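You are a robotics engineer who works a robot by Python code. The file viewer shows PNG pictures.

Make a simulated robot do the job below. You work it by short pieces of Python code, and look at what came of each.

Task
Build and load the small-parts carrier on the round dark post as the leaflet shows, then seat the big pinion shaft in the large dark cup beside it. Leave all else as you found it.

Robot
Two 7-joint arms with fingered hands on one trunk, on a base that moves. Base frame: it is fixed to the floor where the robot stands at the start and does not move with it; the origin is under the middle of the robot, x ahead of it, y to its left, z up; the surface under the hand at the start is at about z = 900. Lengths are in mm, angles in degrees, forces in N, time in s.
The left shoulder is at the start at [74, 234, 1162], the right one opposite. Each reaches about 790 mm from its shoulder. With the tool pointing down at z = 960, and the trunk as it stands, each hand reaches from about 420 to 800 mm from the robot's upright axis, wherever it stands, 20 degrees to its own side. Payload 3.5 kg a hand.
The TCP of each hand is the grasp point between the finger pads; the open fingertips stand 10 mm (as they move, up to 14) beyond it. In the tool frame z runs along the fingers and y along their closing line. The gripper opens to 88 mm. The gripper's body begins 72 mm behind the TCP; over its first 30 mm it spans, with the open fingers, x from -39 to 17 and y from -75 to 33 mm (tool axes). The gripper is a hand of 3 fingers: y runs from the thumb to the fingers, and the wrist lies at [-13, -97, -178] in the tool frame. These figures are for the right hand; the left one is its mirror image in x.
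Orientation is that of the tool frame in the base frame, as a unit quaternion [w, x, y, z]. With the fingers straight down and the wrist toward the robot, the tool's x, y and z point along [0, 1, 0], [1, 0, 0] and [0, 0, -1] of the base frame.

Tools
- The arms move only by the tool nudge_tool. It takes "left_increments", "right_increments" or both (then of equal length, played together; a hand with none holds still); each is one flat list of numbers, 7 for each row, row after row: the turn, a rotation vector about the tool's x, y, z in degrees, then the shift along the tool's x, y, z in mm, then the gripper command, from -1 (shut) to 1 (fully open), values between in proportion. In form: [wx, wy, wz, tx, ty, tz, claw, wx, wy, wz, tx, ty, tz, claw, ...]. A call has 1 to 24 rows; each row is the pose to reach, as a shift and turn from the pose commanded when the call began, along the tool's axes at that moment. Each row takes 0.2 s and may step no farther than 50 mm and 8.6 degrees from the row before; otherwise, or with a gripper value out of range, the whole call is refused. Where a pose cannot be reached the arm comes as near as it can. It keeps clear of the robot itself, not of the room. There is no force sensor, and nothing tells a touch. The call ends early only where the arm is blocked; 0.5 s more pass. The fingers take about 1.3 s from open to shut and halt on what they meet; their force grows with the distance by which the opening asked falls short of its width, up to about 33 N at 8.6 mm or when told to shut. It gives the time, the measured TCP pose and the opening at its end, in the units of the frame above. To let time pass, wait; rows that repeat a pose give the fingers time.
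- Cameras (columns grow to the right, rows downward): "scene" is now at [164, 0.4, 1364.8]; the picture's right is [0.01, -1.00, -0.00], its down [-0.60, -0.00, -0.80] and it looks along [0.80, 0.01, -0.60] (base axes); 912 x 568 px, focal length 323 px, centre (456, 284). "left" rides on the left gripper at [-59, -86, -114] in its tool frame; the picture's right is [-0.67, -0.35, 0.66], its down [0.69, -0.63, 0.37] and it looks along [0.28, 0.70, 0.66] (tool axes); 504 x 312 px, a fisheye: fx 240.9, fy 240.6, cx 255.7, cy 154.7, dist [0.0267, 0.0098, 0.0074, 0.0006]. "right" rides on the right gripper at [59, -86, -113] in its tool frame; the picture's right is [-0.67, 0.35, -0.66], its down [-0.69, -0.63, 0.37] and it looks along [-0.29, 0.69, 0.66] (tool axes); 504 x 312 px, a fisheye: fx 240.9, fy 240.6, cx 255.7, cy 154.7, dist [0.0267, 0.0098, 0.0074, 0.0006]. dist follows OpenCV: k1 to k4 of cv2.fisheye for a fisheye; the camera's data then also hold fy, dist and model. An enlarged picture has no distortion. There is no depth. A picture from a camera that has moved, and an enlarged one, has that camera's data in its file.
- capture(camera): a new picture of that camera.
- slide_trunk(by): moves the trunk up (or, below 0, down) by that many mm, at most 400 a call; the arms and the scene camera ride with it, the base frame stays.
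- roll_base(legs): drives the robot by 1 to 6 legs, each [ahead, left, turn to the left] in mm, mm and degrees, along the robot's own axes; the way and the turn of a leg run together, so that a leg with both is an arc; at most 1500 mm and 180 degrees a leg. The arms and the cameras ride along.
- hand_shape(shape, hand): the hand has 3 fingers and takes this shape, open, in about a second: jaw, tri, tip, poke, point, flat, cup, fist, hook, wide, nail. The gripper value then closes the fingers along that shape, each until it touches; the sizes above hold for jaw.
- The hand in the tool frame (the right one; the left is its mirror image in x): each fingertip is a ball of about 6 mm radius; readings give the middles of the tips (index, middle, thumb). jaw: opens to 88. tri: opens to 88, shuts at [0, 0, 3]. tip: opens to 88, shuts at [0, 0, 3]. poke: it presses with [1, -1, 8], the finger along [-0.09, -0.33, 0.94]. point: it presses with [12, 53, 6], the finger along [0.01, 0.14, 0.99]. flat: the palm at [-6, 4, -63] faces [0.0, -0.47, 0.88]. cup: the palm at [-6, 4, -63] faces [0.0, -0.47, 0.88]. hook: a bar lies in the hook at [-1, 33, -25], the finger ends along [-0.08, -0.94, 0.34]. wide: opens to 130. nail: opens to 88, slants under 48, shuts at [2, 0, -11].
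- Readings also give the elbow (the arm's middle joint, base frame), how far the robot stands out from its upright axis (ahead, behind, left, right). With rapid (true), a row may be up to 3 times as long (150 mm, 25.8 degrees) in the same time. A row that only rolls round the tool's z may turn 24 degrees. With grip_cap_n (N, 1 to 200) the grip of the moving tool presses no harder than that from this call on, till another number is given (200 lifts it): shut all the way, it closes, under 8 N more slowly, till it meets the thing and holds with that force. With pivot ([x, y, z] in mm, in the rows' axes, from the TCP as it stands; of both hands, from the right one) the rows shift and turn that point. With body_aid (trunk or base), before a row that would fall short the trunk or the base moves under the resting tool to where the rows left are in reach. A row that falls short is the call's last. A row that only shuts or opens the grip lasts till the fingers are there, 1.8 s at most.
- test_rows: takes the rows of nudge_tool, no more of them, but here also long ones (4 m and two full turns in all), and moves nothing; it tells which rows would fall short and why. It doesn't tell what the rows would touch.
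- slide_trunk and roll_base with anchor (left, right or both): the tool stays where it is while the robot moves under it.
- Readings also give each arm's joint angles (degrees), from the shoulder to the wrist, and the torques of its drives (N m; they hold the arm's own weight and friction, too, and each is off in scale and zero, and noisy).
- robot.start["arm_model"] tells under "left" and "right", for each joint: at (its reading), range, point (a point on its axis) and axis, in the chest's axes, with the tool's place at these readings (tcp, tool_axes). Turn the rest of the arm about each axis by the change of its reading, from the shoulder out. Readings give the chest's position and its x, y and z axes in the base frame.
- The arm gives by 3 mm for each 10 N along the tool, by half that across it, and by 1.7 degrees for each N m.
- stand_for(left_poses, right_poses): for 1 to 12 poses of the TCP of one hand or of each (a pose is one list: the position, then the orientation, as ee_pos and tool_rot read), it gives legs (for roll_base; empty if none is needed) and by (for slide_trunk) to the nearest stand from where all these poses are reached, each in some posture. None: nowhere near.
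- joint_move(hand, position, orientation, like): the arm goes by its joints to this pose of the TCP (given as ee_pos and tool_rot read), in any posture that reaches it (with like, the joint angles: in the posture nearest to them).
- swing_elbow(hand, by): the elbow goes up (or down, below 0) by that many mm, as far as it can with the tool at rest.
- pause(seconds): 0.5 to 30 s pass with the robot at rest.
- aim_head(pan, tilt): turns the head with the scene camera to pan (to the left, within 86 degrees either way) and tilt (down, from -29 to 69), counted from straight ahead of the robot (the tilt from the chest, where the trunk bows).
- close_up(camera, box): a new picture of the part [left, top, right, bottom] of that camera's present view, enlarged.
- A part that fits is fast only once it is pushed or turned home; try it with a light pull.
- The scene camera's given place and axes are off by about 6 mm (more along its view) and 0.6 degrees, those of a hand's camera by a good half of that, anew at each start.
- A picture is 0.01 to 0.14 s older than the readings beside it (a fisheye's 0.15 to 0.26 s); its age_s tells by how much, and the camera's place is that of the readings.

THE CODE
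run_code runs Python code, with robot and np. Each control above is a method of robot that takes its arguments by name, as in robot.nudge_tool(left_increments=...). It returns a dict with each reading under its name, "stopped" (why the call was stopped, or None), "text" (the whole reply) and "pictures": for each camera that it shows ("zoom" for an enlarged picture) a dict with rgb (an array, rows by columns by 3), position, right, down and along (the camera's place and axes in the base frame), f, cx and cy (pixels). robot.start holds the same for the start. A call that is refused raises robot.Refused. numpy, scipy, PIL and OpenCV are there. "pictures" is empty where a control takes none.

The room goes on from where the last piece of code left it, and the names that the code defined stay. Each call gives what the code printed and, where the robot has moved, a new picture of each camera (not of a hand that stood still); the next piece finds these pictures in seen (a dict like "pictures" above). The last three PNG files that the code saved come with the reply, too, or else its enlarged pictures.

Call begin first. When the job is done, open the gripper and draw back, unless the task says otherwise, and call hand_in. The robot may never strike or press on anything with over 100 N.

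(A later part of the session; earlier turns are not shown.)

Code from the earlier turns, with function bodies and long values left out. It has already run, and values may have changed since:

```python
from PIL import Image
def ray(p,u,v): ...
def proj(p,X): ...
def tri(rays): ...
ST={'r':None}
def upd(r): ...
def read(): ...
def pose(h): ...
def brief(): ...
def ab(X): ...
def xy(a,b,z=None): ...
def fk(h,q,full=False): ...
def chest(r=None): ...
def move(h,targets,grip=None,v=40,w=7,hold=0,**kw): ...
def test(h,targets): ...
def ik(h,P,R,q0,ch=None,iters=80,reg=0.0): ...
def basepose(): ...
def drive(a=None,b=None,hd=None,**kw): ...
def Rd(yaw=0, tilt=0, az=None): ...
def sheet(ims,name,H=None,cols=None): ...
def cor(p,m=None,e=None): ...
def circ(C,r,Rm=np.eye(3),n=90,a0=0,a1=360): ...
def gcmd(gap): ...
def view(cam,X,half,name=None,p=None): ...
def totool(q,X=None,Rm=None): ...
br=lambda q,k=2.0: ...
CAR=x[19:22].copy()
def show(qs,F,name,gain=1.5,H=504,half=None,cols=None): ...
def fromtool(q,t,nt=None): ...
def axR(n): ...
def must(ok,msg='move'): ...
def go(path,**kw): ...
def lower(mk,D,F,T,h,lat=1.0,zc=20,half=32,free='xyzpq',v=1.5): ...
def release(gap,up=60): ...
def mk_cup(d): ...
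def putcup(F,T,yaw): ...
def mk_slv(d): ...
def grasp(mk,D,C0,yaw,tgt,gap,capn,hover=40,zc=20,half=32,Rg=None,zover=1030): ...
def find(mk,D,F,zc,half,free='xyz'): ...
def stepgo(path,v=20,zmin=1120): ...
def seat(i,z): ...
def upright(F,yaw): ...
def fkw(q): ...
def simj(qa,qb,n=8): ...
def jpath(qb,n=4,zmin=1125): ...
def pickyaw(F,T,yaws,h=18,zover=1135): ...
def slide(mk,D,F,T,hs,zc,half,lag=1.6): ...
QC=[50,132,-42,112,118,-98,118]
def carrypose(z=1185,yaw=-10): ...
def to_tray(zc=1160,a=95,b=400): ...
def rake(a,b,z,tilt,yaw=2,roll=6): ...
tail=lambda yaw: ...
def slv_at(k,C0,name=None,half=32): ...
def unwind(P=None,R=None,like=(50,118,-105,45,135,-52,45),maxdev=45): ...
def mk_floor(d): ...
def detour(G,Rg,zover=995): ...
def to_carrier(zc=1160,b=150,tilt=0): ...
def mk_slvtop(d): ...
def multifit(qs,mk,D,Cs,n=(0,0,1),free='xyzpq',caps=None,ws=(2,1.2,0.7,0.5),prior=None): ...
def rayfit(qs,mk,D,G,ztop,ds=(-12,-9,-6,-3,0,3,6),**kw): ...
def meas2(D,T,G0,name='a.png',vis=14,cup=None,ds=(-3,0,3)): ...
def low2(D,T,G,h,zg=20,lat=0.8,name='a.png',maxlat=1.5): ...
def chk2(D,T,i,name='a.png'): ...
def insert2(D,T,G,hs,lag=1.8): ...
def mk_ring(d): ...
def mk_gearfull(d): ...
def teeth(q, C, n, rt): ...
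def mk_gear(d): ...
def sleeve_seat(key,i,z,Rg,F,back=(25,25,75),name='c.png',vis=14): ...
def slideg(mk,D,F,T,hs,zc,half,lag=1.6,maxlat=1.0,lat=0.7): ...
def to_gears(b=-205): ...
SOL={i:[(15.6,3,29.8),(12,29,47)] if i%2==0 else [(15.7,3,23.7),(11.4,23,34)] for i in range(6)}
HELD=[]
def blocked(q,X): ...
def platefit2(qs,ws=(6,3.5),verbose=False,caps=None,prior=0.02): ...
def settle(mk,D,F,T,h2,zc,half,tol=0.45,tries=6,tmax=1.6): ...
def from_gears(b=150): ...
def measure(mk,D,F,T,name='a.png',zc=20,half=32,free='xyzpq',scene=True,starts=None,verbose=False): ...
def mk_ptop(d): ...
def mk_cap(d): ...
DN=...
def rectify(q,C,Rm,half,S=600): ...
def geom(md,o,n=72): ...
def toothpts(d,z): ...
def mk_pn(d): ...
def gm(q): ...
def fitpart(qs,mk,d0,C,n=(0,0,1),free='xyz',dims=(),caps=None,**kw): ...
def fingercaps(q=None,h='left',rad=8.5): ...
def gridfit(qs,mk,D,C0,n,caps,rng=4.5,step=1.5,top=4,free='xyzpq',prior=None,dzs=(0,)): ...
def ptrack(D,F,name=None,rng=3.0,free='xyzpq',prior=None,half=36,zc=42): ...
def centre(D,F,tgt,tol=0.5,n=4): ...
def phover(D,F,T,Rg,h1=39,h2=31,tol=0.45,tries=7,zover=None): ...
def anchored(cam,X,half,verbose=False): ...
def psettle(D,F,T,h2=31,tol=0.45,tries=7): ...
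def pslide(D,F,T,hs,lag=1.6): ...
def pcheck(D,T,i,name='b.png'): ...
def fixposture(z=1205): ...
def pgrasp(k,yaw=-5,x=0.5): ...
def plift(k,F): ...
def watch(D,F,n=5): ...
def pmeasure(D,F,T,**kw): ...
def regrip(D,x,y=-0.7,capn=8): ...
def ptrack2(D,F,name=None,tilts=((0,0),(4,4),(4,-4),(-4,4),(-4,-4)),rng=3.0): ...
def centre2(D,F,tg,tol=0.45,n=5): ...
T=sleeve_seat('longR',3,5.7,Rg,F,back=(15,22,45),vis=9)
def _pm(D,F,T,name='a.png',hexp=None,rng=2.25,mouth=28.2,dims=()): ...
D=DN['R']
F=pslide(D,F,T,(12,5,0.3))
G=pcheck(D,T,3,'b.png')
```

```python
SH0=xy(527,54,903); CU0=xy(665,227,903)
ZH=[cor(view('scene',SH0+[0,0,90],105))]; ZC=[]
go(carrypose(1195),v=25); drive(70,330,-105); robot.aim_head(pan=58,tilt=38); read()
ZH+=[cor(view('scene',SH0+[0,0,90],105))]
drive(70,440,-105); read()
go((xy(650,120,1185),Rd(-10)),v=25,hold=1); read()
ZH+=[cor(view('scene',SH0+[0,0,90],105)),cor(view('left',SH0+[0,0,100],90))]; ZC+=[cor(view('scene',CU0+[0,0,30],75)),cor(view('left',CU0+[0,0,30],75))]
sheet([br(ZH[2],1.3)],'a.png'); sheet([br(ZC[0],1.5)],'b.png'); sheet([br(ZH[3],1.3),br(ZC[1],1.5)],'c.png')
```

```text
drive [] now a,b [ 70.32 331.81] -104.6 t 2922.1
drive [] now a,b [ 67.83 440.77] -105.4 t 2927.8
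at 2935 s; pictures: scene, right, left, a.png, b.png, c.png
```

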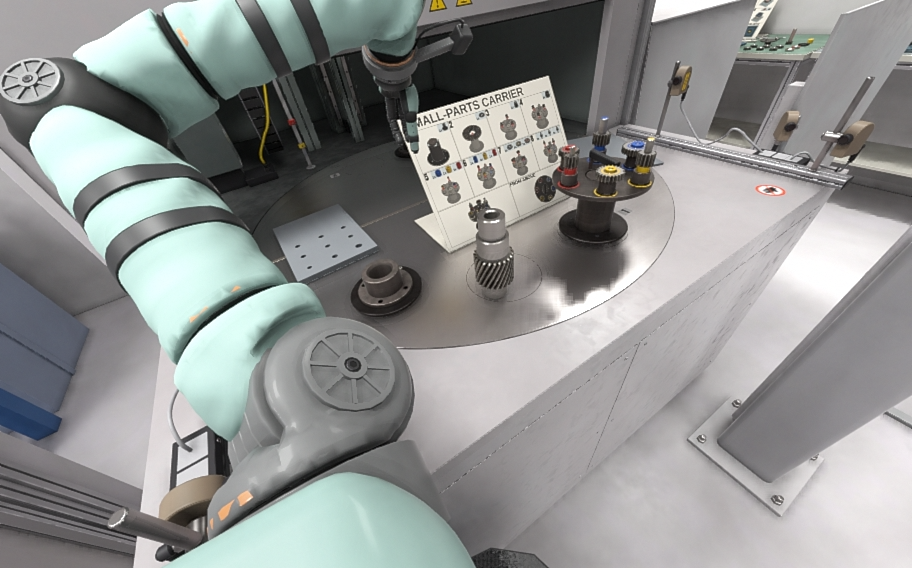

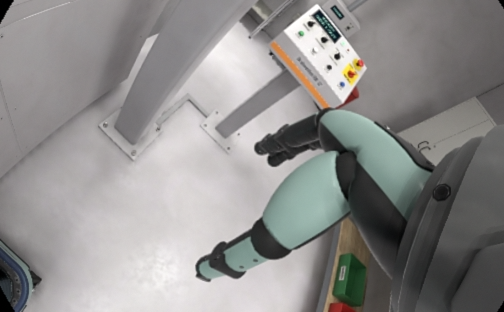

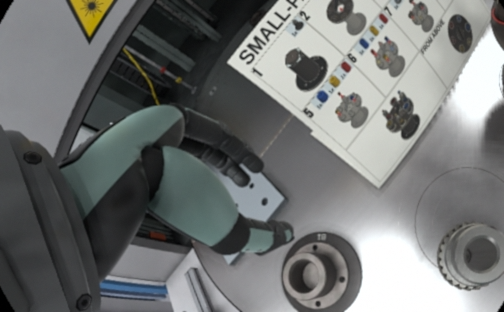

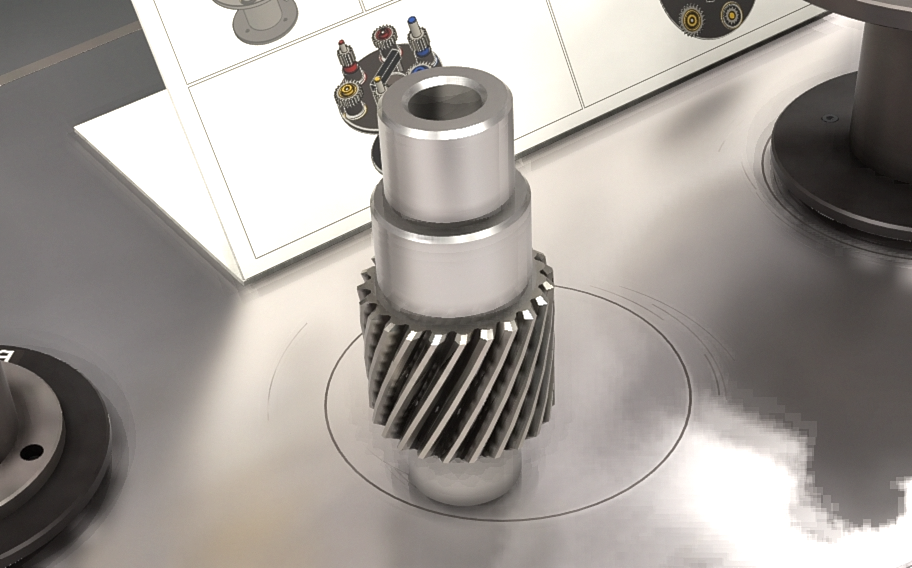

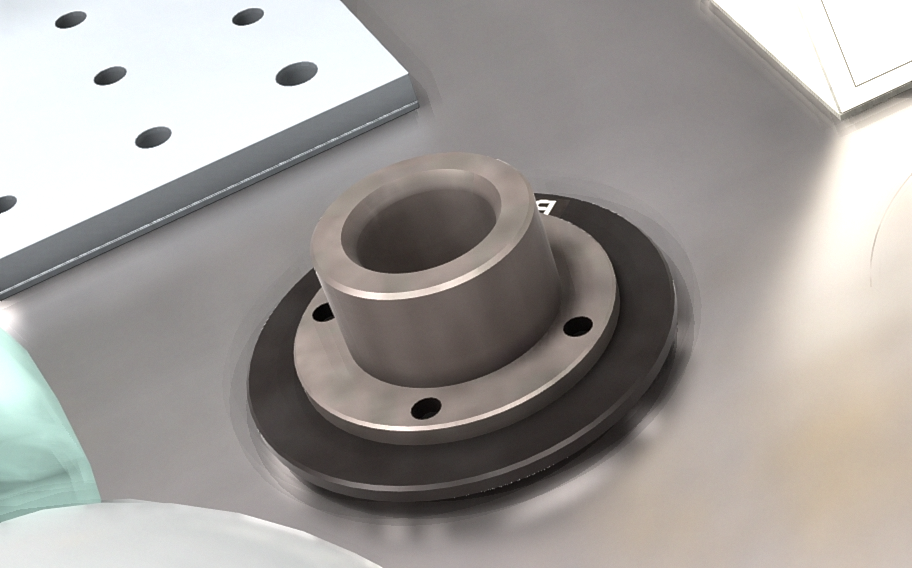

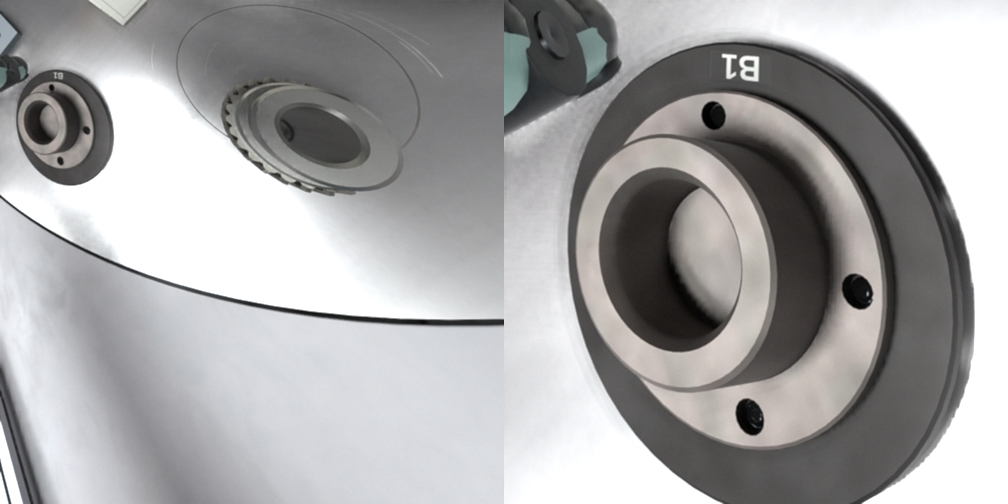

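```python
def axis_rz(q,C,uv,side='front'):
    """radius/height of a point seen at uv on the near meridian (front) or the silhouette (side) of a vertical axis through C"""
    o,d=ray(q,*uv); w=(o-C)[:2]; w/=np.linalg.norm(w); s=-((o-C)[:2]@w)/(d[:2]@w)
    if side=='side': X=o+d*(-((o-C)[:2]@d[:2])/(d[:2]@d[:2])); return np.linalg.norm((X-C)[:2]),X[2]
    return o,d
def front_z(q,C,uv,r):
    o,d=ray(q,*uv); a=d[:2]@d[:2]; b=2*((o-C)[:2]@d[:2]); c=((o-C)[:2]**2).sum()-r*r; s=(-b-np.sqrt(b*b-4*a*c))/(2*a); return (o+d*s)[2]
sheet([br(ZH[0],1.3),br(ZH[1],1.3)],'a.png')
q=ZH[2]
X,e=tri([ray(q,445.5,99),ray(ZH[3],326,134)]); print('top centre',ab(X),e); STP=X
for n_,uv in dict(topL=(379,110),topR=(513,100),colL=(372,205),colR=(531,195),gearL=(361,305),gearR=(554,290),lowL=(409,470),lowR=(521,462)).items(): print(n_,np.round(axis_rz(q,X,uv,'side'),1))
X2,e=tri([ray(ZC[0],422,221),ray(ZC[1],672-504,260)]); print('cup top',ab(X2),e); CTP=X2
q=ZC[0]
for n_,uv in dict(outL=(311,250),outR=(536,200),flL=(294,355),flR=(619,295),baseL=(248,395),baseR=(677,305),inL=(342,240),inR=(502,202)).items(): print(n_,np.round(axis_rz(q,X2,uv,'side'),1))
```

```text
top centre [ 530.26   52.76 1075.49] [1.2889539273935282, 1.288953927393575]
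topL [  23.9 1073.7]
topR [  21.3 1073.3]
colL [  29.4 1035.9]
colR [  26.7 1035.1]
gearL [ 37.1 992.4]
gearR [ 34.6 993.3]
lowL [ 24.7 904.3]
lowR [ 21.  905.2]
cup top [671.39 228.84 964.  ] [0.5339462103429427, 0.5339462103429196]
outL [ 36.6 969.4]
outR [ 37.1 959.5]
flL [ 54.8 933.3]
flR [ 54.9 911.1]
baseL [ 73.4 927.3]
baseR [ 73.6 901.6]
inL [ 26.4 968.4]
inR [ 26.2 962.3]
at 2935 s; pictures: a.png
```

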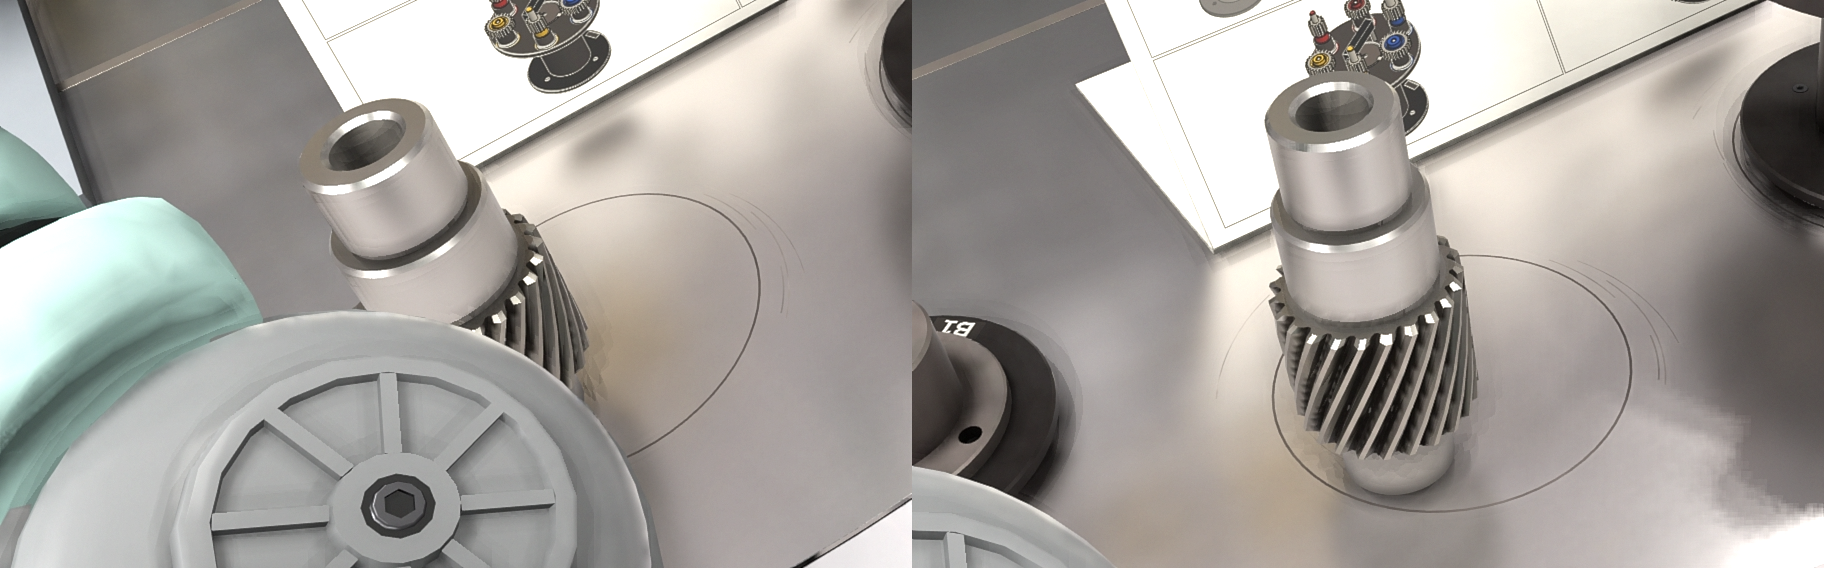

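```python
def mk_sh(d):
    H,r1,r2,r0,c,zc_,zg1,zg0,rb=d['H'],d['r1'],d['r2'],d['r0'],d['c'],d['zc'],d['zg1'],d['zg0'],d['rb']; hid=d.get('hid',0)
    circ_=[(rb+d['cb'],H),(rb,H-d['cb']),(r1-c,H),(r1,H-c),(r2-c,zc_),(r2,zc_-c)]; sil=[(r1,zc_+3,H-c-1),(r2,zg1+4,zc_-c-1)]
    if hid<=0: circ_.append((r0-d['c0']*0.6,d['c0']*0.4))
    if hid<zg0-8: sil.append((r0,max(hid,0)+3,zg0-2))
    return dict(solid=[(rb,r1,0,H-c),(rb+d['cb'],r1-c,0,H+0.05),(rb,r2,zg1,zc_-c),(rb,r2-c,zg1,zc_+0.05),(rb,d['rg']+0.5,zg0,zg1)],circ=circ_,sil=sil)
def mk_bc(d):  # origin at the rim
    return dict(solid=[(d['ri'],d['ro'],-d['h'],-d['ci']),(d['ri']+d['ci'],d['ro']-d['c'],-d['h'],0.05),(d['ri']+d['ci']*0.5,d['ro'],-d['h'],-d['c']),(d['ri'],d['rf'],-d['h']-10,-d['h'])],
        circ=[(d['ri']+d['cr'],0),(d['ri'],-d['ci']),(d['ro']-d['c'],0),(d['ro'],-d['c']),(d['ro'],-d['h']),(d['rf']-0.5,-d['h']-0.3)],sil=[(d['ro'],-d['h']+2,-3)])
go((xy(640,150,1130),Rd(-10)),v=20,hold=1); go((xy(690,240,1060),Rd(-10)),v=20,hold=1); read()
ZC+=[cor(view('left',CU0+[0,0,45],62)),cor(view('scene',CU0+[0,0,30],75))]
DB=dict(ri=23.0,ro=36.8,ci=3.5,cr=3.3,c=1.2,h=41,rf=54.8)
G=fitpart([ZC[i] for i in (0,1,2)],mk_bc,DB,CTP,free='xyz',dims=['ri','ro','ci','cr','c','h','rf'],shift=True,ws=(3,2,1.2,0.8,0.6)); print(ab(G['C']),{a:round(float(b),2) for a,b in G['d'].items()},G['inl'],G['sh'].round(1).tolist())
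show([ZC[i] for i in (0,1,2)],G,'a.png',H=600); GB=G
DH=dict(H=173,r1=22.5,r2=28,r0=22.6,c=1.5,zc=134,zg1=92,zg0=38,rb=12,cb=2,rg=36,c0=1.5)
G=fitpart(ZH[1:],mk_sh,DH,np.r_[STP[:2]+xy(0,1,0)[:2],902.5],free='xyz',dims=['H','r1','r2','r0','zc','rb','c'],shift=True,ws=(3,2,1.2,0.8,0.6)); print(ab(G['C']),{a:round(float(b),2) for a,b in G['d'].items()},G['inl'],G['sh'].round(1).tolist())
show(ZH[1:],G,'b.png',H=700); GH=G
```

```text
left hand would fall short: row 1 (row 1: joint 2 at its end (1 is at the shoulder); short by 46.0 mm and 0.0 degrees; another posture of the arm reaches the last pose; with body_aid the robot looks for a place from which the rows are in reach)
Traceback (most recent call last):
  File "code192", line 11, in <module>
    go((xy(640,150,1130),Rd(-10)),v=20,hold=1); go((xy(690,240,1060),Rd(-10)),v=20,hold=1); read()
                                                ~~^^^^^^^^^^^^^^^^^^^^^^^^^^^^^^^^^^^^^^^^
  File "code72", line 13, in go
    must(reach(path),'out of reach'); must(move('left',path,**kw))
    ~~~~^^^^^^^^^^^^^^^^^^^^^^^^^^^^
  File "code72", line 7, in must
    if not ok: raise Halt(msg)
               ^^^^^^^^^^^^^^^
Halt: out of reach
at 2940 s; pictures: scene, left
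```

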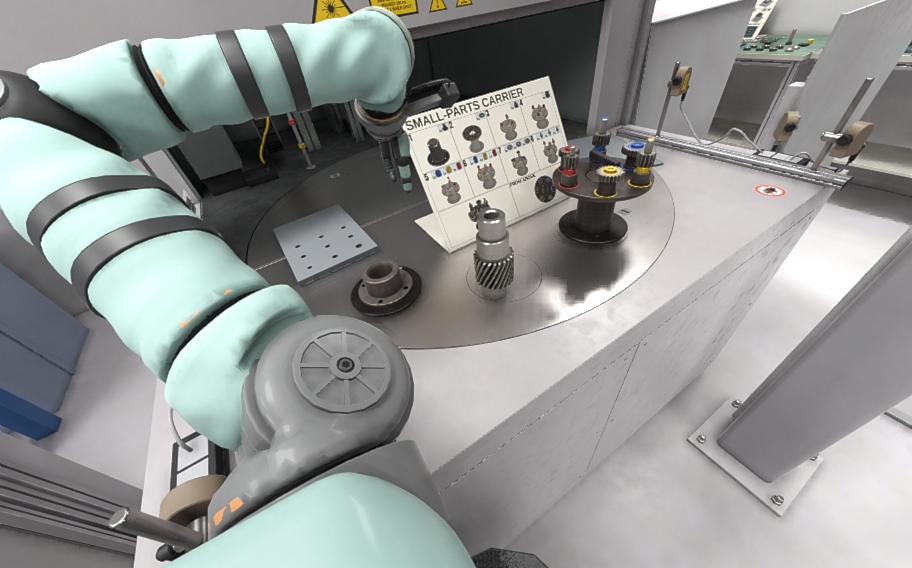

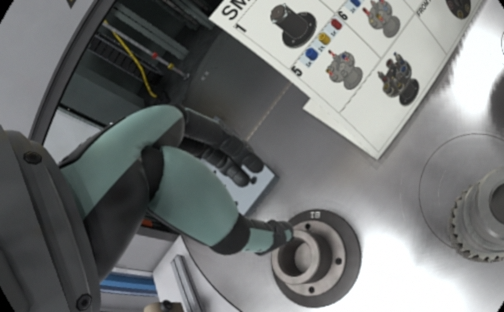

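```python
go((xy(745,215,1070),Rd(-10)),v=20,hold=1); read()
ZC+=[cor(view('left',CU0+[0,0,45],62)),cor(view('scene',CU0+[0,0,30],75))]
DB=dict(ri=23.0,ro=36.8,ci=3.5,cr=3.3,c=1.2,h=41,rf=54.8)
G=fitpart([ZC[i] for i in (0,1,2)],mk_bc,DB,CTP,free='xyz',dims=['ri','ro','ci','cr','c','h','rf'],shift=True,ws=(3,2,1.2,0.8,0.6)); print(ab(G['C']),{a:round(float(b),2) for a,b in G['d'].items()},G['inl'],G['sh'].round(1).tolist())
show([ZC[i] for i in (0,1,2)],G,'a.png',H=600); GB=G
DH=dict(H=173,r1=22.5,r2=28,r0=22.6,c=1.5,zc=134,zg1=92,zg0=38,rb=12,cb=2,rg=36,c0=1.5)
G=fitpart(ZH[1:],mk_sh,DH,np.r_[STP[:2]+xy(0,1,0)[:2],902.5],free='xyz',dims=['H','r1','r2','r0','zc','rb','c'],shift=True,ws=(3,2,1.2,0.8,0.6)); print(ab(G['C']),{a:round(float(b),2) for a,b in G['d'].items()},G['inl'],G['sh'].round(1).tolist())
show(ZH[1:],G,'b.png',H=700); GH=G
```

```text
[672.41 229.18 964.32] {'ri': 23.54, 'ro': 37.57, 'ci': 5.95, 'cr': 3.19, 'c': 1.5, 'h': 40.58, 'rf': 55.65} [(376, 461), (435, 503), (476, 510)] [[0.0, -0.1, -0.1], [0.2, -0.5, 0.3], [-0.3, 1.1, -0.2]]
[530.94  54.14 903.47] {'H': 172.74, 'r1': 22.92, 'r2': 28.46, 'r0': 22.6, 'c': 1.83, 'zc': 134.66, 'zg1': 92.0, 'zg0': 38.0, 'rb': 12.36, 'cb': 2.0, 'rg': 36.0, 'c0': 1.5} [(380, 465), (368, 460), (376, 482)] [[-0.2, 0.1, -0.3], [-0.1, 0.3, -0.2], [0.3, -0.5, 0.6]]
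at 2947 s; pictures: scene, left, a.png
```

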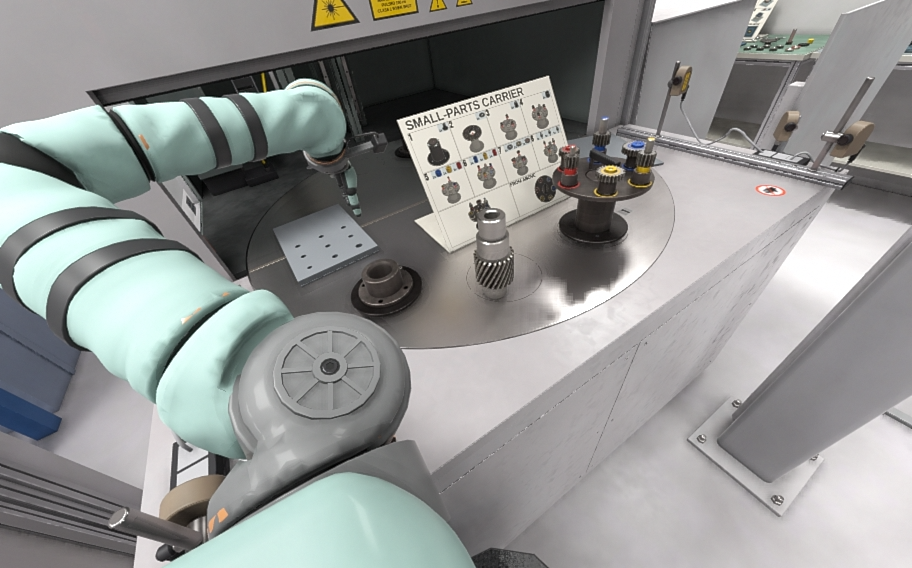

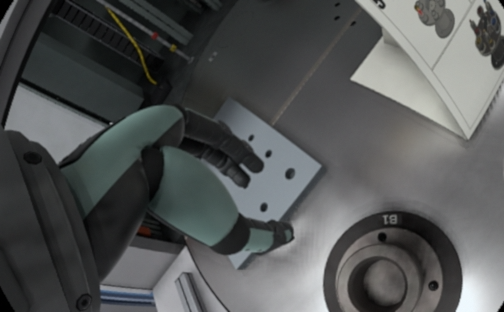

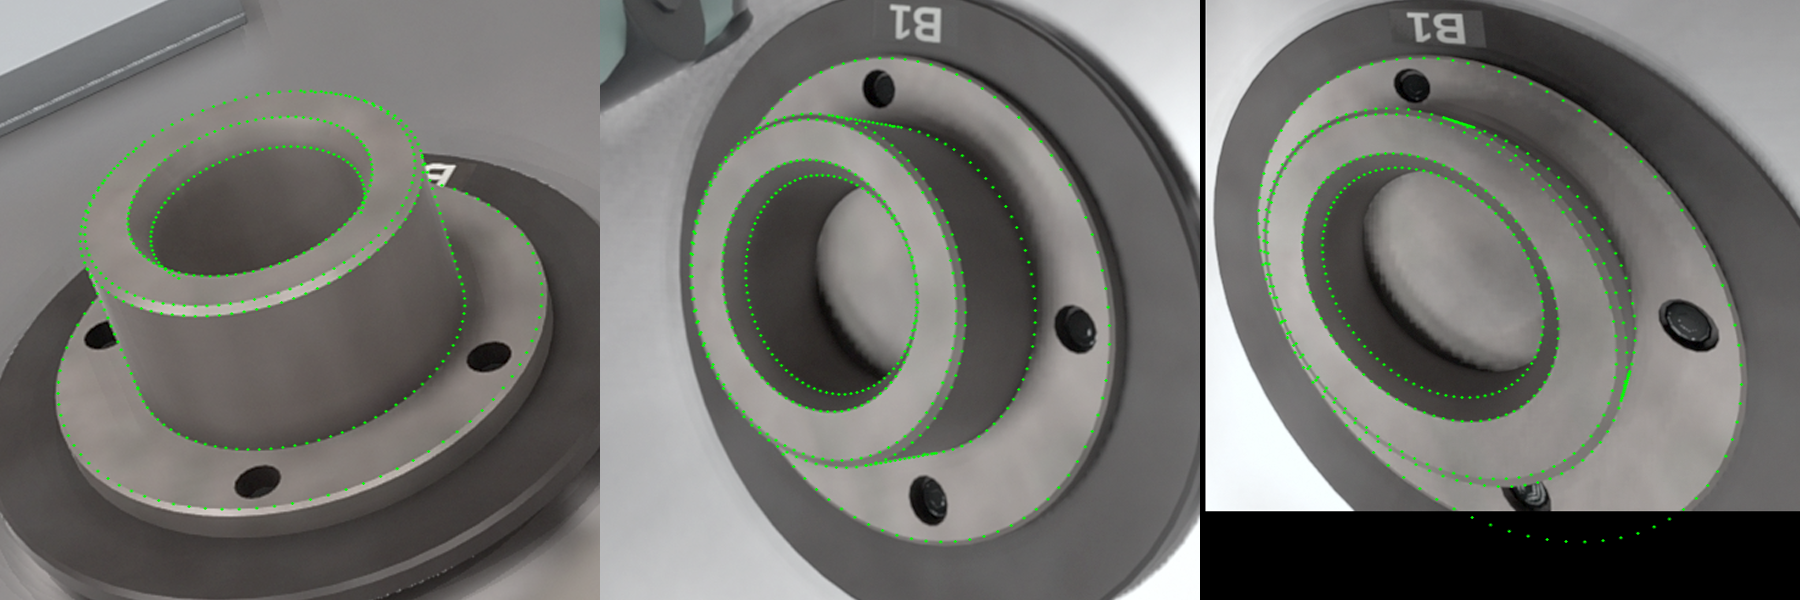

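```python
DB=dict(GB['d']); CTP=GB['C']; DH=dict(GH['d']); SHC=GH['C']
def mk_fl(d): return dict(solid=mk_bc(DB)['solid'],circ=[(DB['ri']-0.1,-d['dep'])],sil=[])
for d0 in (34,38,42,46):
    G=fitpart([ZC[1]],mk_fl,dict(dep=d0),CTP+GB['sh'][1],free='',dims=['dep'],ws=(2.5,1.5,1)); print(G['d'],G['inl'],G['med'])
ims=[]
for j in (0,1):
    q=ZH[1+j]; C=SHC+GH['sh'][j]
    uv=np.vstack([GH['uv'][j],proj(q,circ(C+[0,0,40],36.3)),proj(q,circ(C+[0,0,93],36.3))]); show([q],dict(uv=[uv]),'t.png',H=800); ims.append(np.array(Image.open('t.png')))
sheet(ims,'a.png')
print(ST['r']['left_joint torques'] if 'left_joint torques' in ST['r'] else [k_ for k_ in ST['r']])
```

```text
{'dep': np.float64(40.20710819008659)} [(25, 38)] 0.10671403403550675
{'dep': np.float64(40.22804497285151)} [(25, 38)] 0.12025157330514732
{'dep': np.float64(40.22348830481401)} [(25, 38)] 0.12193405810966723
{'dep': np.float64(44.609126625338476)} [(9, 36)] 0.33513985059823637
[-0.79, 2.03, 4.32, -1.14, -0.15, -0.07, 0.04]
at 2947 s; pictures: t.png, a.png
```

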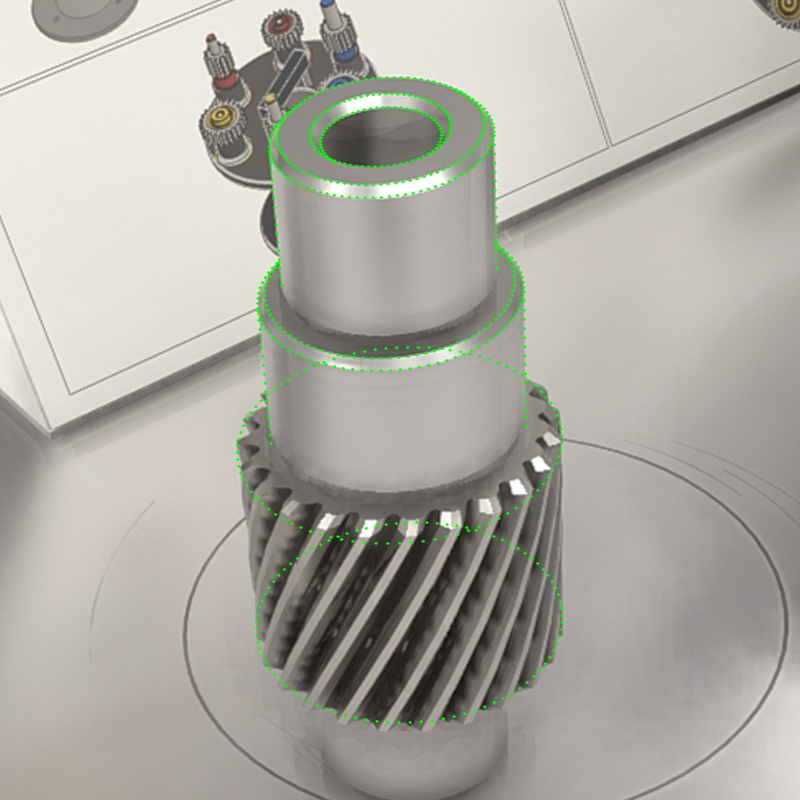

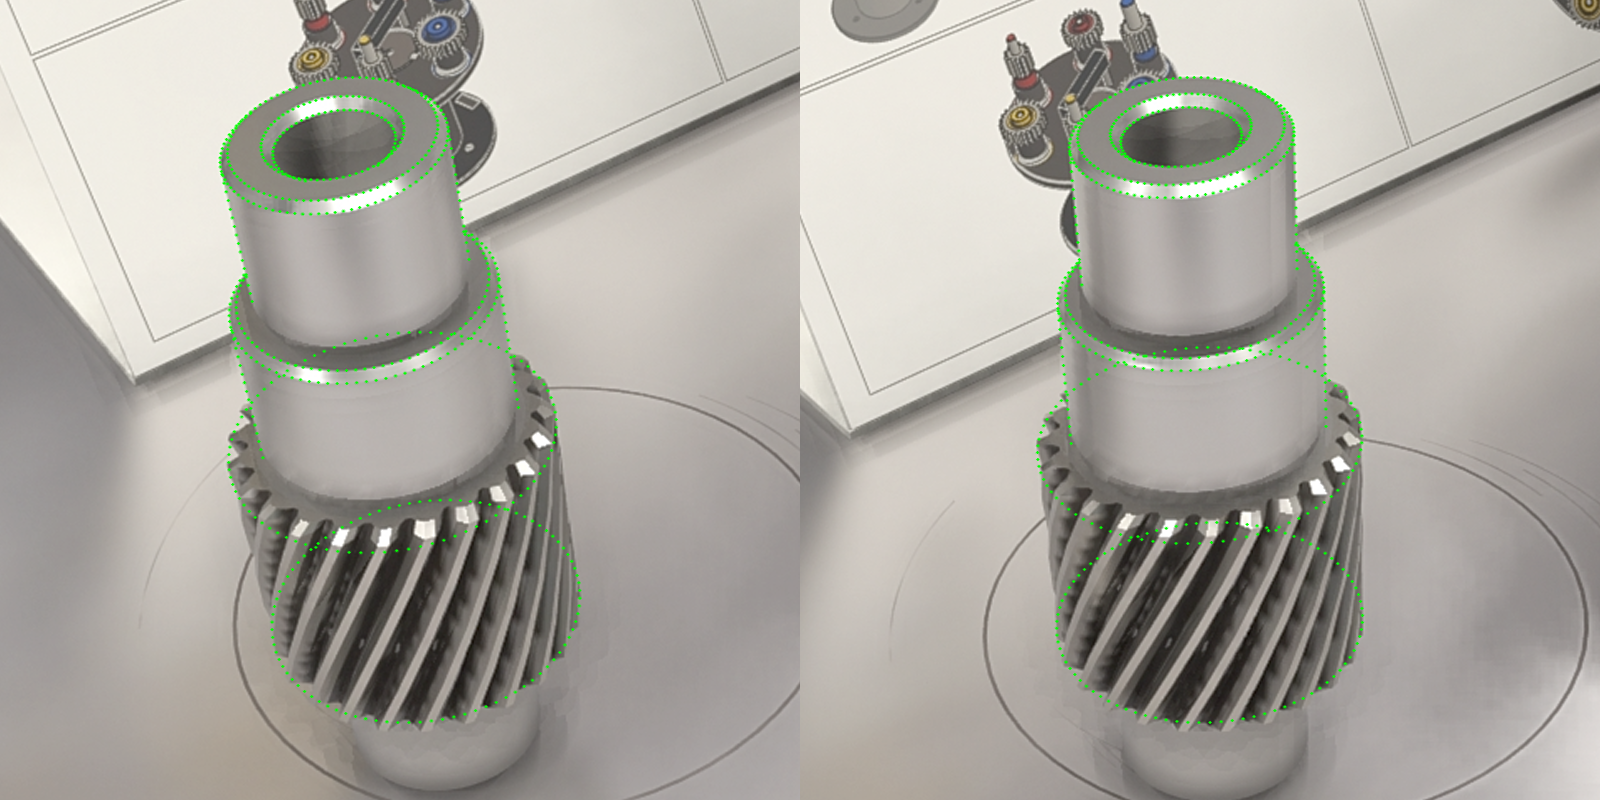

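```python
DH.update(r0=22.9,zg0=37.5,zg1=96.5,rg=36.3,c0=1.8)
print([ (j['range']) for j in robot.start['arm_model']['left']['joints']] if 'joints' in robot.start['arm_model']['left'] else robot.start['arm_model']['left'].keys())
b0=ab(basepose()[0]); print(b0)
for ba,bb in ((20,480),(-20,470),(-50,450),(-80,430)):
  for yaw in (-15,-30):
    out=[]
    for X,z in ((SHC,1040),(SHC,1120),(CTP,1120),(CTP,1060)):
        Pw=np.r_[X[:2],z]-xy(ba-b0[0],bb-b0[1],0); q,e=ik('left',Pw,Rd(yaw),QC); out.append((np.round(q).astype(int).tolist(),round(float(e),1)))
    print(ba,bb,yaw); [print('    ',o) for o in out]
```

```text
dict_keys(['at', 'range', 'point', 'axis', 'slides', 'tcp', 'tool_axes'])
[ 67.8  440.87]
20 480 -15
     ([40, 102, -25, 112, 109, -122, 142], 0.1)
     ([49, 99, -18, 106, 126, -147, 150], 0.0)
     ([78, 144, -73, 110, 110, -87, 93], 0.1)
     ([69, 144, -80, 115, 100, -71, 95], 0.1)
20 480 -30
     ([47, 112, -39, 115, 101, -96, 119], 0.0)
     ([47, 111, -24, 109, 114, -112, 117], 0.1)
     ([115, 144, -90, 109, 107, -103, 79], 1.9)
     ([80, 144, -86, 113, 101, -68, 75], 11.9)
-20 470 -15
     ([42, 111, -35, 109, 105, -105, 130], 0.0)
     ([42, 109, -19, 102, 117, -124, 130], 0.0)
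     ([70, 144, -74, 102, 111, -77, 82], 0.0)
     ([66, 143, -82, 107, 102, -64, 86], 0.0)
-20 470 -30
     ([51, 117, -48, 111, 99, -85, 109], 0.0)
     ([51, 118, -35, 105, 111, -99, 105], 0.2)
     ([97, 144, -85, 101, 108, -85, 65], 0.1)
     ([82, 144, -90, 105, 103, -64, 64], 3.7)
-50 450 -15
     ([46, 118, -45, 108, 103, -93, 122], 0.0)
     ([46, 119, -32, 102, 114, -106, 118], 0.0)
     ([75, 144, -79, 96, 110, -76, 75], 0.0)
     ([69, 143, -86, 101, 103, -61, 77], 0.0)
-50 450 -30
     ([55, 122, -57, 110, 98, -77, 102], 0.0)
     ([56, 123, -45, 104, 110, -90, 97], 0.0)
     ([109, 144, -90, 94, 106, -91, 60], 1.0)
     ([73, 144, -90, 98, 110, -54, 53], 4.0)
-80 430 -15
     ([51, 122, -54, 107, 101, -85, 114], 0.0)
     ([50, 124, -42, 101, 113, -97, 110], 0.1)
     ([78, 143, -83, 89, 111, -75, 67], 0.0)
     ([71, 143, -90, 94, 106, -59, 69], 0.0)
-80 430 -30
     ([58, 126, -64, 108, 97, -70, 94], 0.0)
     ([60, 127, -53, 102, 110, -84, 89], 0.0)
     ([100, 144, -89, 87, 110, -82, 50], 0.1)
     ([73, 144, -93, 92, 115, -51, 42], 0.2)
at 2947 s; pictures: none, as the robot has not moved
```

```python
stepgo([(xy(700,150,1150),Rd(-15)),(xy(690,190,1195),Rd(-20))],v=25)
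drive(-55,330); read(); print(ab(pose('left')[0]))
drive(hd=-60,anchor='left'); robot.aim_head(pan=22,tilt=36); read(); brief(); print(ab(pose('left')[0]),ab(ST['r']['left_elbow']),ab(pose('right')[0]))
Rg=Rd(-30)
print(test('left',[(np.r_[SHC[:2],1150],Rg),(np.r_[SHC[:2],1020],Rg),(np.r_[SHC[:2],1140],Rg),(np.r_[CTP[:2],1140],Rg),(np.r_[CTP[:2],1035],Rg)]))
for X,z in ((SHC,1030),(SHC,1130),(CTP,1130),(CTP,1050)): print(ik('left',np.r_[X[:2],z],Rg,ST['r']['left_joint angles'])[0].round())
```

```text
[ 698.  148. 1149.] elbow [ 554.  466. 1293.] [74.3, 138.0, -62.8, 107.5, 114.9, -97.3, 100.2]
[ 691.  191. 1195.] elbow [ 539.  503. 1282.] [82.3, 144.2, -60.7, 107.5, 122.5, -104.9, 91.1]
drive [] now a,b [-57.18 330.87] -105.6 t 2954.8
[ 567.88   79.07 1195.9 ]
drive [] now a,b [-47.46 334.  ] -60.8 t 2962.6
left [ 564.1  -76.9 1196.9] [-0.001, 0.891, 0.455, 0.002] gap 39.0 q [97.0, 54.9, -42.9, 76.7, 105.6, -134.5, 104.8] elb [533.2, 228.8, 1217.9]
right [   2.5 -225.4 1182.2] [-0.004, 0.968, 0.253, 0.001] gap 80.9 q [91.6, 91.9, -46.7, 112.8, -123.1, 105.0, -167.2] elb [-306.8, -72.1, 1246.1]
base [40.6, 335.0, -60.8] chest [43.6, 319.5, 1143.3] [0.4813, -0.8637, -0.1495] trunk [-220.0, 235.0] out [667.0, 257.0, 456.0, 567.0] t 2965.2
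[ 564.78   71.72 1196.9 ] [ 455.81  359.01 1217.9 ] [  60.75 -217.07 1182.2 ]
every row is in reach
left fingertips at the last pose, as now bent (base frame): [[723.0, 26.0, 1031.0], [734.0, 37.0, 1031.0], [690.0, 66.0, 1032.0]]
[  73.   53.  -40.   95.   86. -116.   99.]
[  86.   54.  -40.   88.  100. -126.  101.]
[  67.   75.  -21.   82.   99. -111.   65.]
[ 54.  74. -20.  88.  91. -99.  63.]
at 2966 s; pictures: scene, right, left
```

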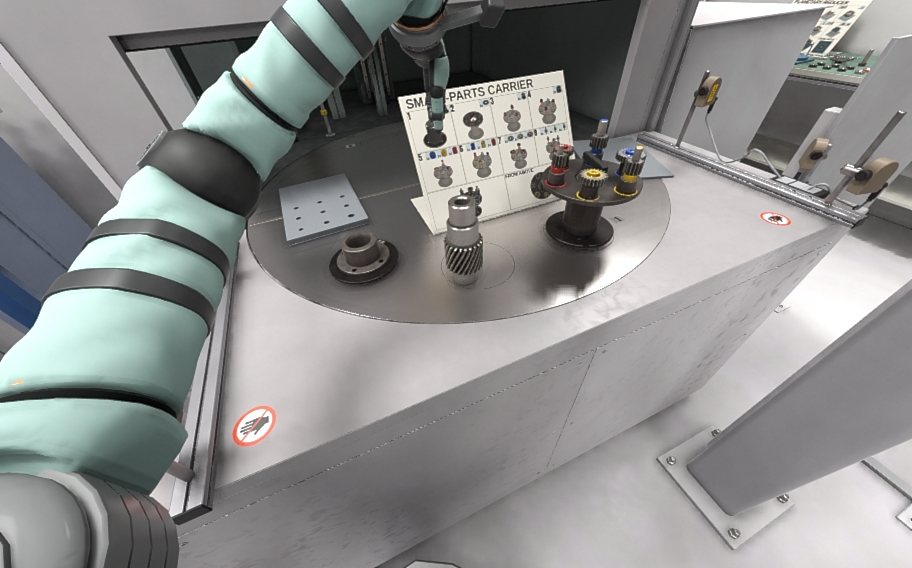

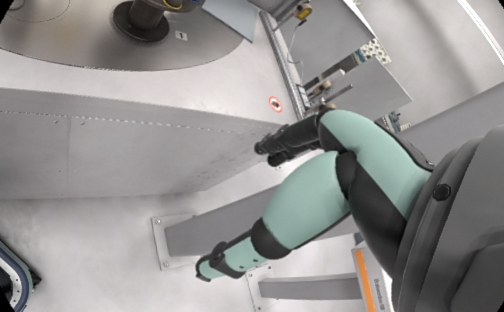

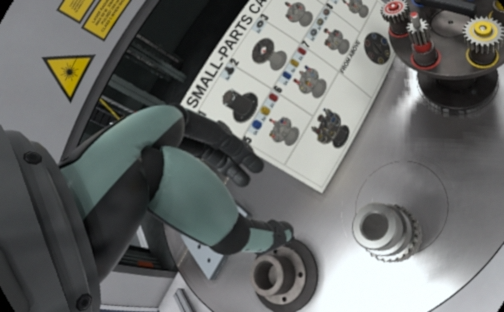

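```python
def segdist(A,B,C,D_,n=25):
    p=A+np.linspace(0,1,n)[:,None]*(B-A); q=C+np.linspace(0,1,n)[:,None]*(D_-C); return np.linalg.norm(p[:,None]-q[None],axis=2).min()
def armclear(q,shift=(0,0,0)):
    cp,cR=chest(); p,Rr,pts,axs=fk('left',np.array(q,float),True); W=cp+pts@cR.T+np.array(shift); E=fkw(np.array(q,float))[2]+np.array(shift)
    post=(xy(337,516,900),xy(337,516,1117)); return round(float(segdist(W[1],E,*post))),ab(E).round().tolist()
q0=ST['r']['left_joint angles']; print('now',armclear(q0))
for db in (0,-60,-100):
  for dz in (0,60):
    sh=xy(0,db,dz); print(db,dz,[armclear(ik('left',np.r_[X[:2],z]-sh,Rg,q0)[0],sh) for X,z in ((SHC,1030),(CTP,1130),(CTP,1050))])
```

```text
now (137, [453.0, 357.0, 1219.0])
0 0 [(105, [463.0, 383.0, 1109.0]), (55, [467.0, 496.0, 1156.0]), (30, [461.0, 519.0, 1120.0])]
0 60 [(113, [457.0, 391.0, 1133.0]), (84, [463.0, 514.0, 1189.0]), (59, [455.0, 529.0, 1154.0])]
-60 0 [(132, [469.0, 384.0, 1112.0]), (74, [451.0, 491.0, 1163.0]), (50, [442.0, 514.0, 1136.0])]
-60 60 [(135, [463.0, 392.0, 1137.0]), (98, [444.0, 510.0, 1203.0]), (74, [437.0, 522.0, 1173.0])]
-100 0 [(146, [467.0, 386.0, 1117.0]), (87, [434.0, 487.0, 1176.0]), (62, [424.0, 508.0, 1155.0])]
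-100 60 [(148, [461.0, 394.0, 1144.0]), (113, [426.0, 504.0, 1220.0]), (90, [420.0, 514.0, 1194.0])]
at 2966 s; pictures: none, as the robot has not moved
```

```python
drive(-50,230,anchor='left'); read(); upd(robot.slide_trunk(by=70.,anchor='left')); upd(robot.swing_elbow(hand='left',by=90.)); read(); brief()
def sgo(path,v=20,**kw):
    for tg in path:
        go(tg,v=v,**kw); q=ST['r']['left_joint angles']; c=armclear(q); print(ab(pose('left')[0]).round(),q,c); must(c[0]>95,'near the post')
sgo([(np.r_[SHC[:2],1140],Rg),(np.r_[(SHC+CTP)[:2]/2,1135],Rg),(np.r_[CTP[:2],1130],Rg),(np.r_[CTP[:2],1090],Rg),(np.r_[CTP[:2],1050],Rg)])
read(); ZC+=[cor(view('left',CTP,55))]
```

```text
drive [] now a,b [-52.71 226.47] -61.2 t 2970.5
left [ 563.6  -77.3 1195.8] [-0.001, 0.891, 0.455, 0.003] gap 39.0 q [104.8, 80.9, -82.6, 98.7, 106.0, -95.6, 95.5] elb [518.6, 274.7, 1342.5]
right [ -24.  -327.5 1252.9] [-0.004, 0.968, 0.252, 0.001] gap 80.9 q [91.6, 88.2, -53.2, 108.6, -123.0, 101.8, -167.2] elb [-335.7, -161.1, 1321.2]
base [7.8, 232.7, -61.2] chest [4.8, 240.0, 1212.5] [0.4853, -0.871, -0.0771] trunk [-290.0, 165.0] out [594.0, 260.0, 539.0, 560.0] t 2975.8
[ 531.   53. 1141.] [98.2, 81.0, -81.9, 107.6, 98.1, -86.0, 93.4] (213, [436.0, 403.0, 1320.0])
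[ 601.  142. 1134.] [90.3, 94.4, -79.4, 103.8, 98.7, -74.6, 72.3] (186, [418.0, 473.0, 1312.0])
[ 673.  230. 1128.] [83.3, 101.3, -78.4, 90.5, 106.4, -64.5, 46.5] (176, [401.0, 506.0, 1308.0])
[ 673.  229. 1090.] [80.1, 100.3, -81.8, 92.1, 101.4, -57.0, 47.6] (173, [403.0, 505.0, 1303.0])
[ 671.  229. 1050.] [75.7, 99.2, -83.2, 93.2, 95.7, -50.4, 49.4] (167, [407.0, 503.0, 1294.0])
at 2988 s; pictures: scene, right, left, 3756_zoom.png
```

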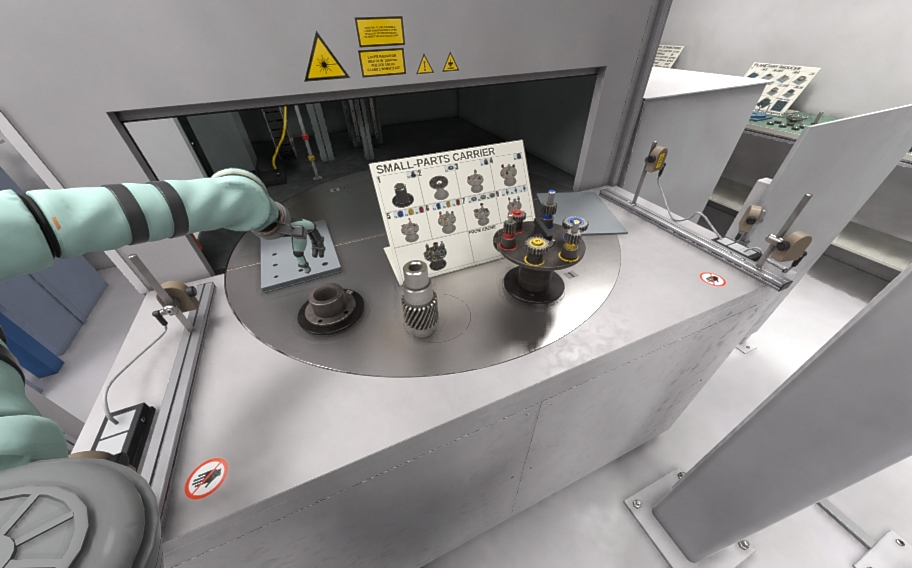

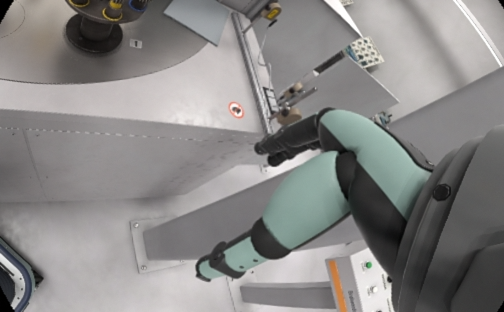

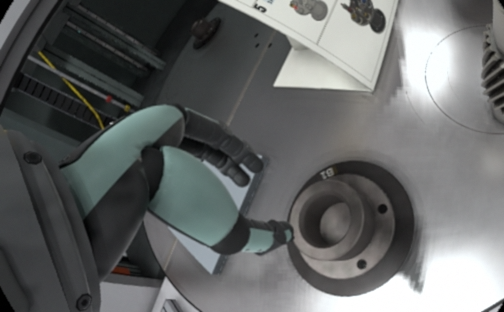

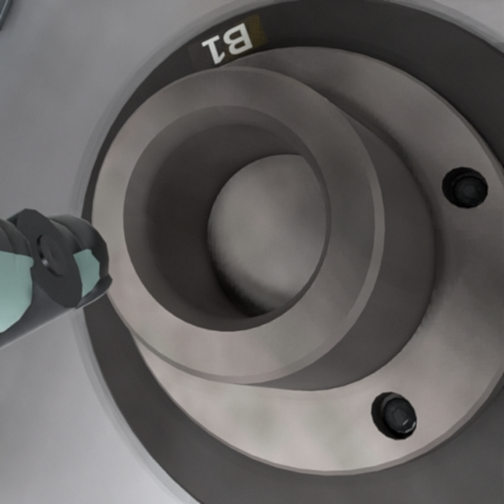

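```python
qs=[ZC[-1],cor(view('scene',CTP-[0,0,20],70))]
G=fitpart(qs,mk_bc,DB,CTP,free='xyz',shift=True,ws=(2,1.2,0.8,0.6),caps=fingercaps(qs[0])); print('cup',ab(G['C']),G['inl'],G['sh'].round(1).tolist()); CUP=G['C']+G['sh'][0]; CUPS=G['C']+G['sh'][1]
sgo([(np.r_[CTP[:2],1125],Rg),(np.r_[SHC[:2],1125],Rg)],grip=gcmd(68)); move('left',pose('left'),hold=1); read()
def smeas(C0,n=(0,0,1),name='a.png',free='xyzpq',hid=0,ws=(2.5,1.5,1,0.7,0.5),hand=True,H=700):
    d=dict(DH,hid=hid); n=np.array(n,float); ql=cor(view('left',C0+n*140,48)); qn=cor(view('scene',C0+n*88,100)); caps=fingercaps(ql); qs=[qn,ql] if hand else [qn]
    G=fitpart(qs,mk_sh,d,C0,n,free=free,shift=hand,ws=ws,caps=caps); G['qs']=qs
    Cl=G['C']+(G['sh'][1] if hand else 0); G['Cs']=G['C']+(G['sh'][0] if hand else 0); G['t'],Rw=totool(ql,Cl); G['nt']=Rw@G['n']; G['tg']=G['t']+G['nt']*146
    print('shaft',ab(G['Cs']),'n',np.degrees(ab(G['n'])[:2]),'in tool',G['t'],'at grip',G['tg'],G['inl'],'sh',G['sh'].round(1).tolist(),'gap',ST['r']['left_finger_gap'],'tcp z %.1f'%pose('left')[0][2])
    if name: show(qs,G,name,H=H)
    return G
S=smeas(SHC,free='xyz')
```

```text
cup [673.09 228.89 963.57] [(410, 482), (360, 462)] [[0.4, -0.4, -0.6], [-0.4, 0.4, 0.6]]
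[ 672.  227. 1127.] [82.1, 100.7, -78.0, 91.0, 105.4, -63.8, 47.4] (176, [401.0, 505.0, 1308.0])
[ 532.   56. 1124.] [96.9, 81.2, -83.4, 108.6, 95.4, -83.5, 94.0] (211, [438.0, 404.0, 1316.0])
shaft [530.81  54.11 903.21] n [0. 0.] in tool [ -1.8    0.45 221.01] at grip [-1.67  0.19 75.01] [(394, 467), (403, 488)] sh [[-0.1, 0.0, -0.2], [0.1, -0.0, 0.2]] gap 67.6 tcp z 1124.3
at 3000 s; pictures: scene, left, a.png
```

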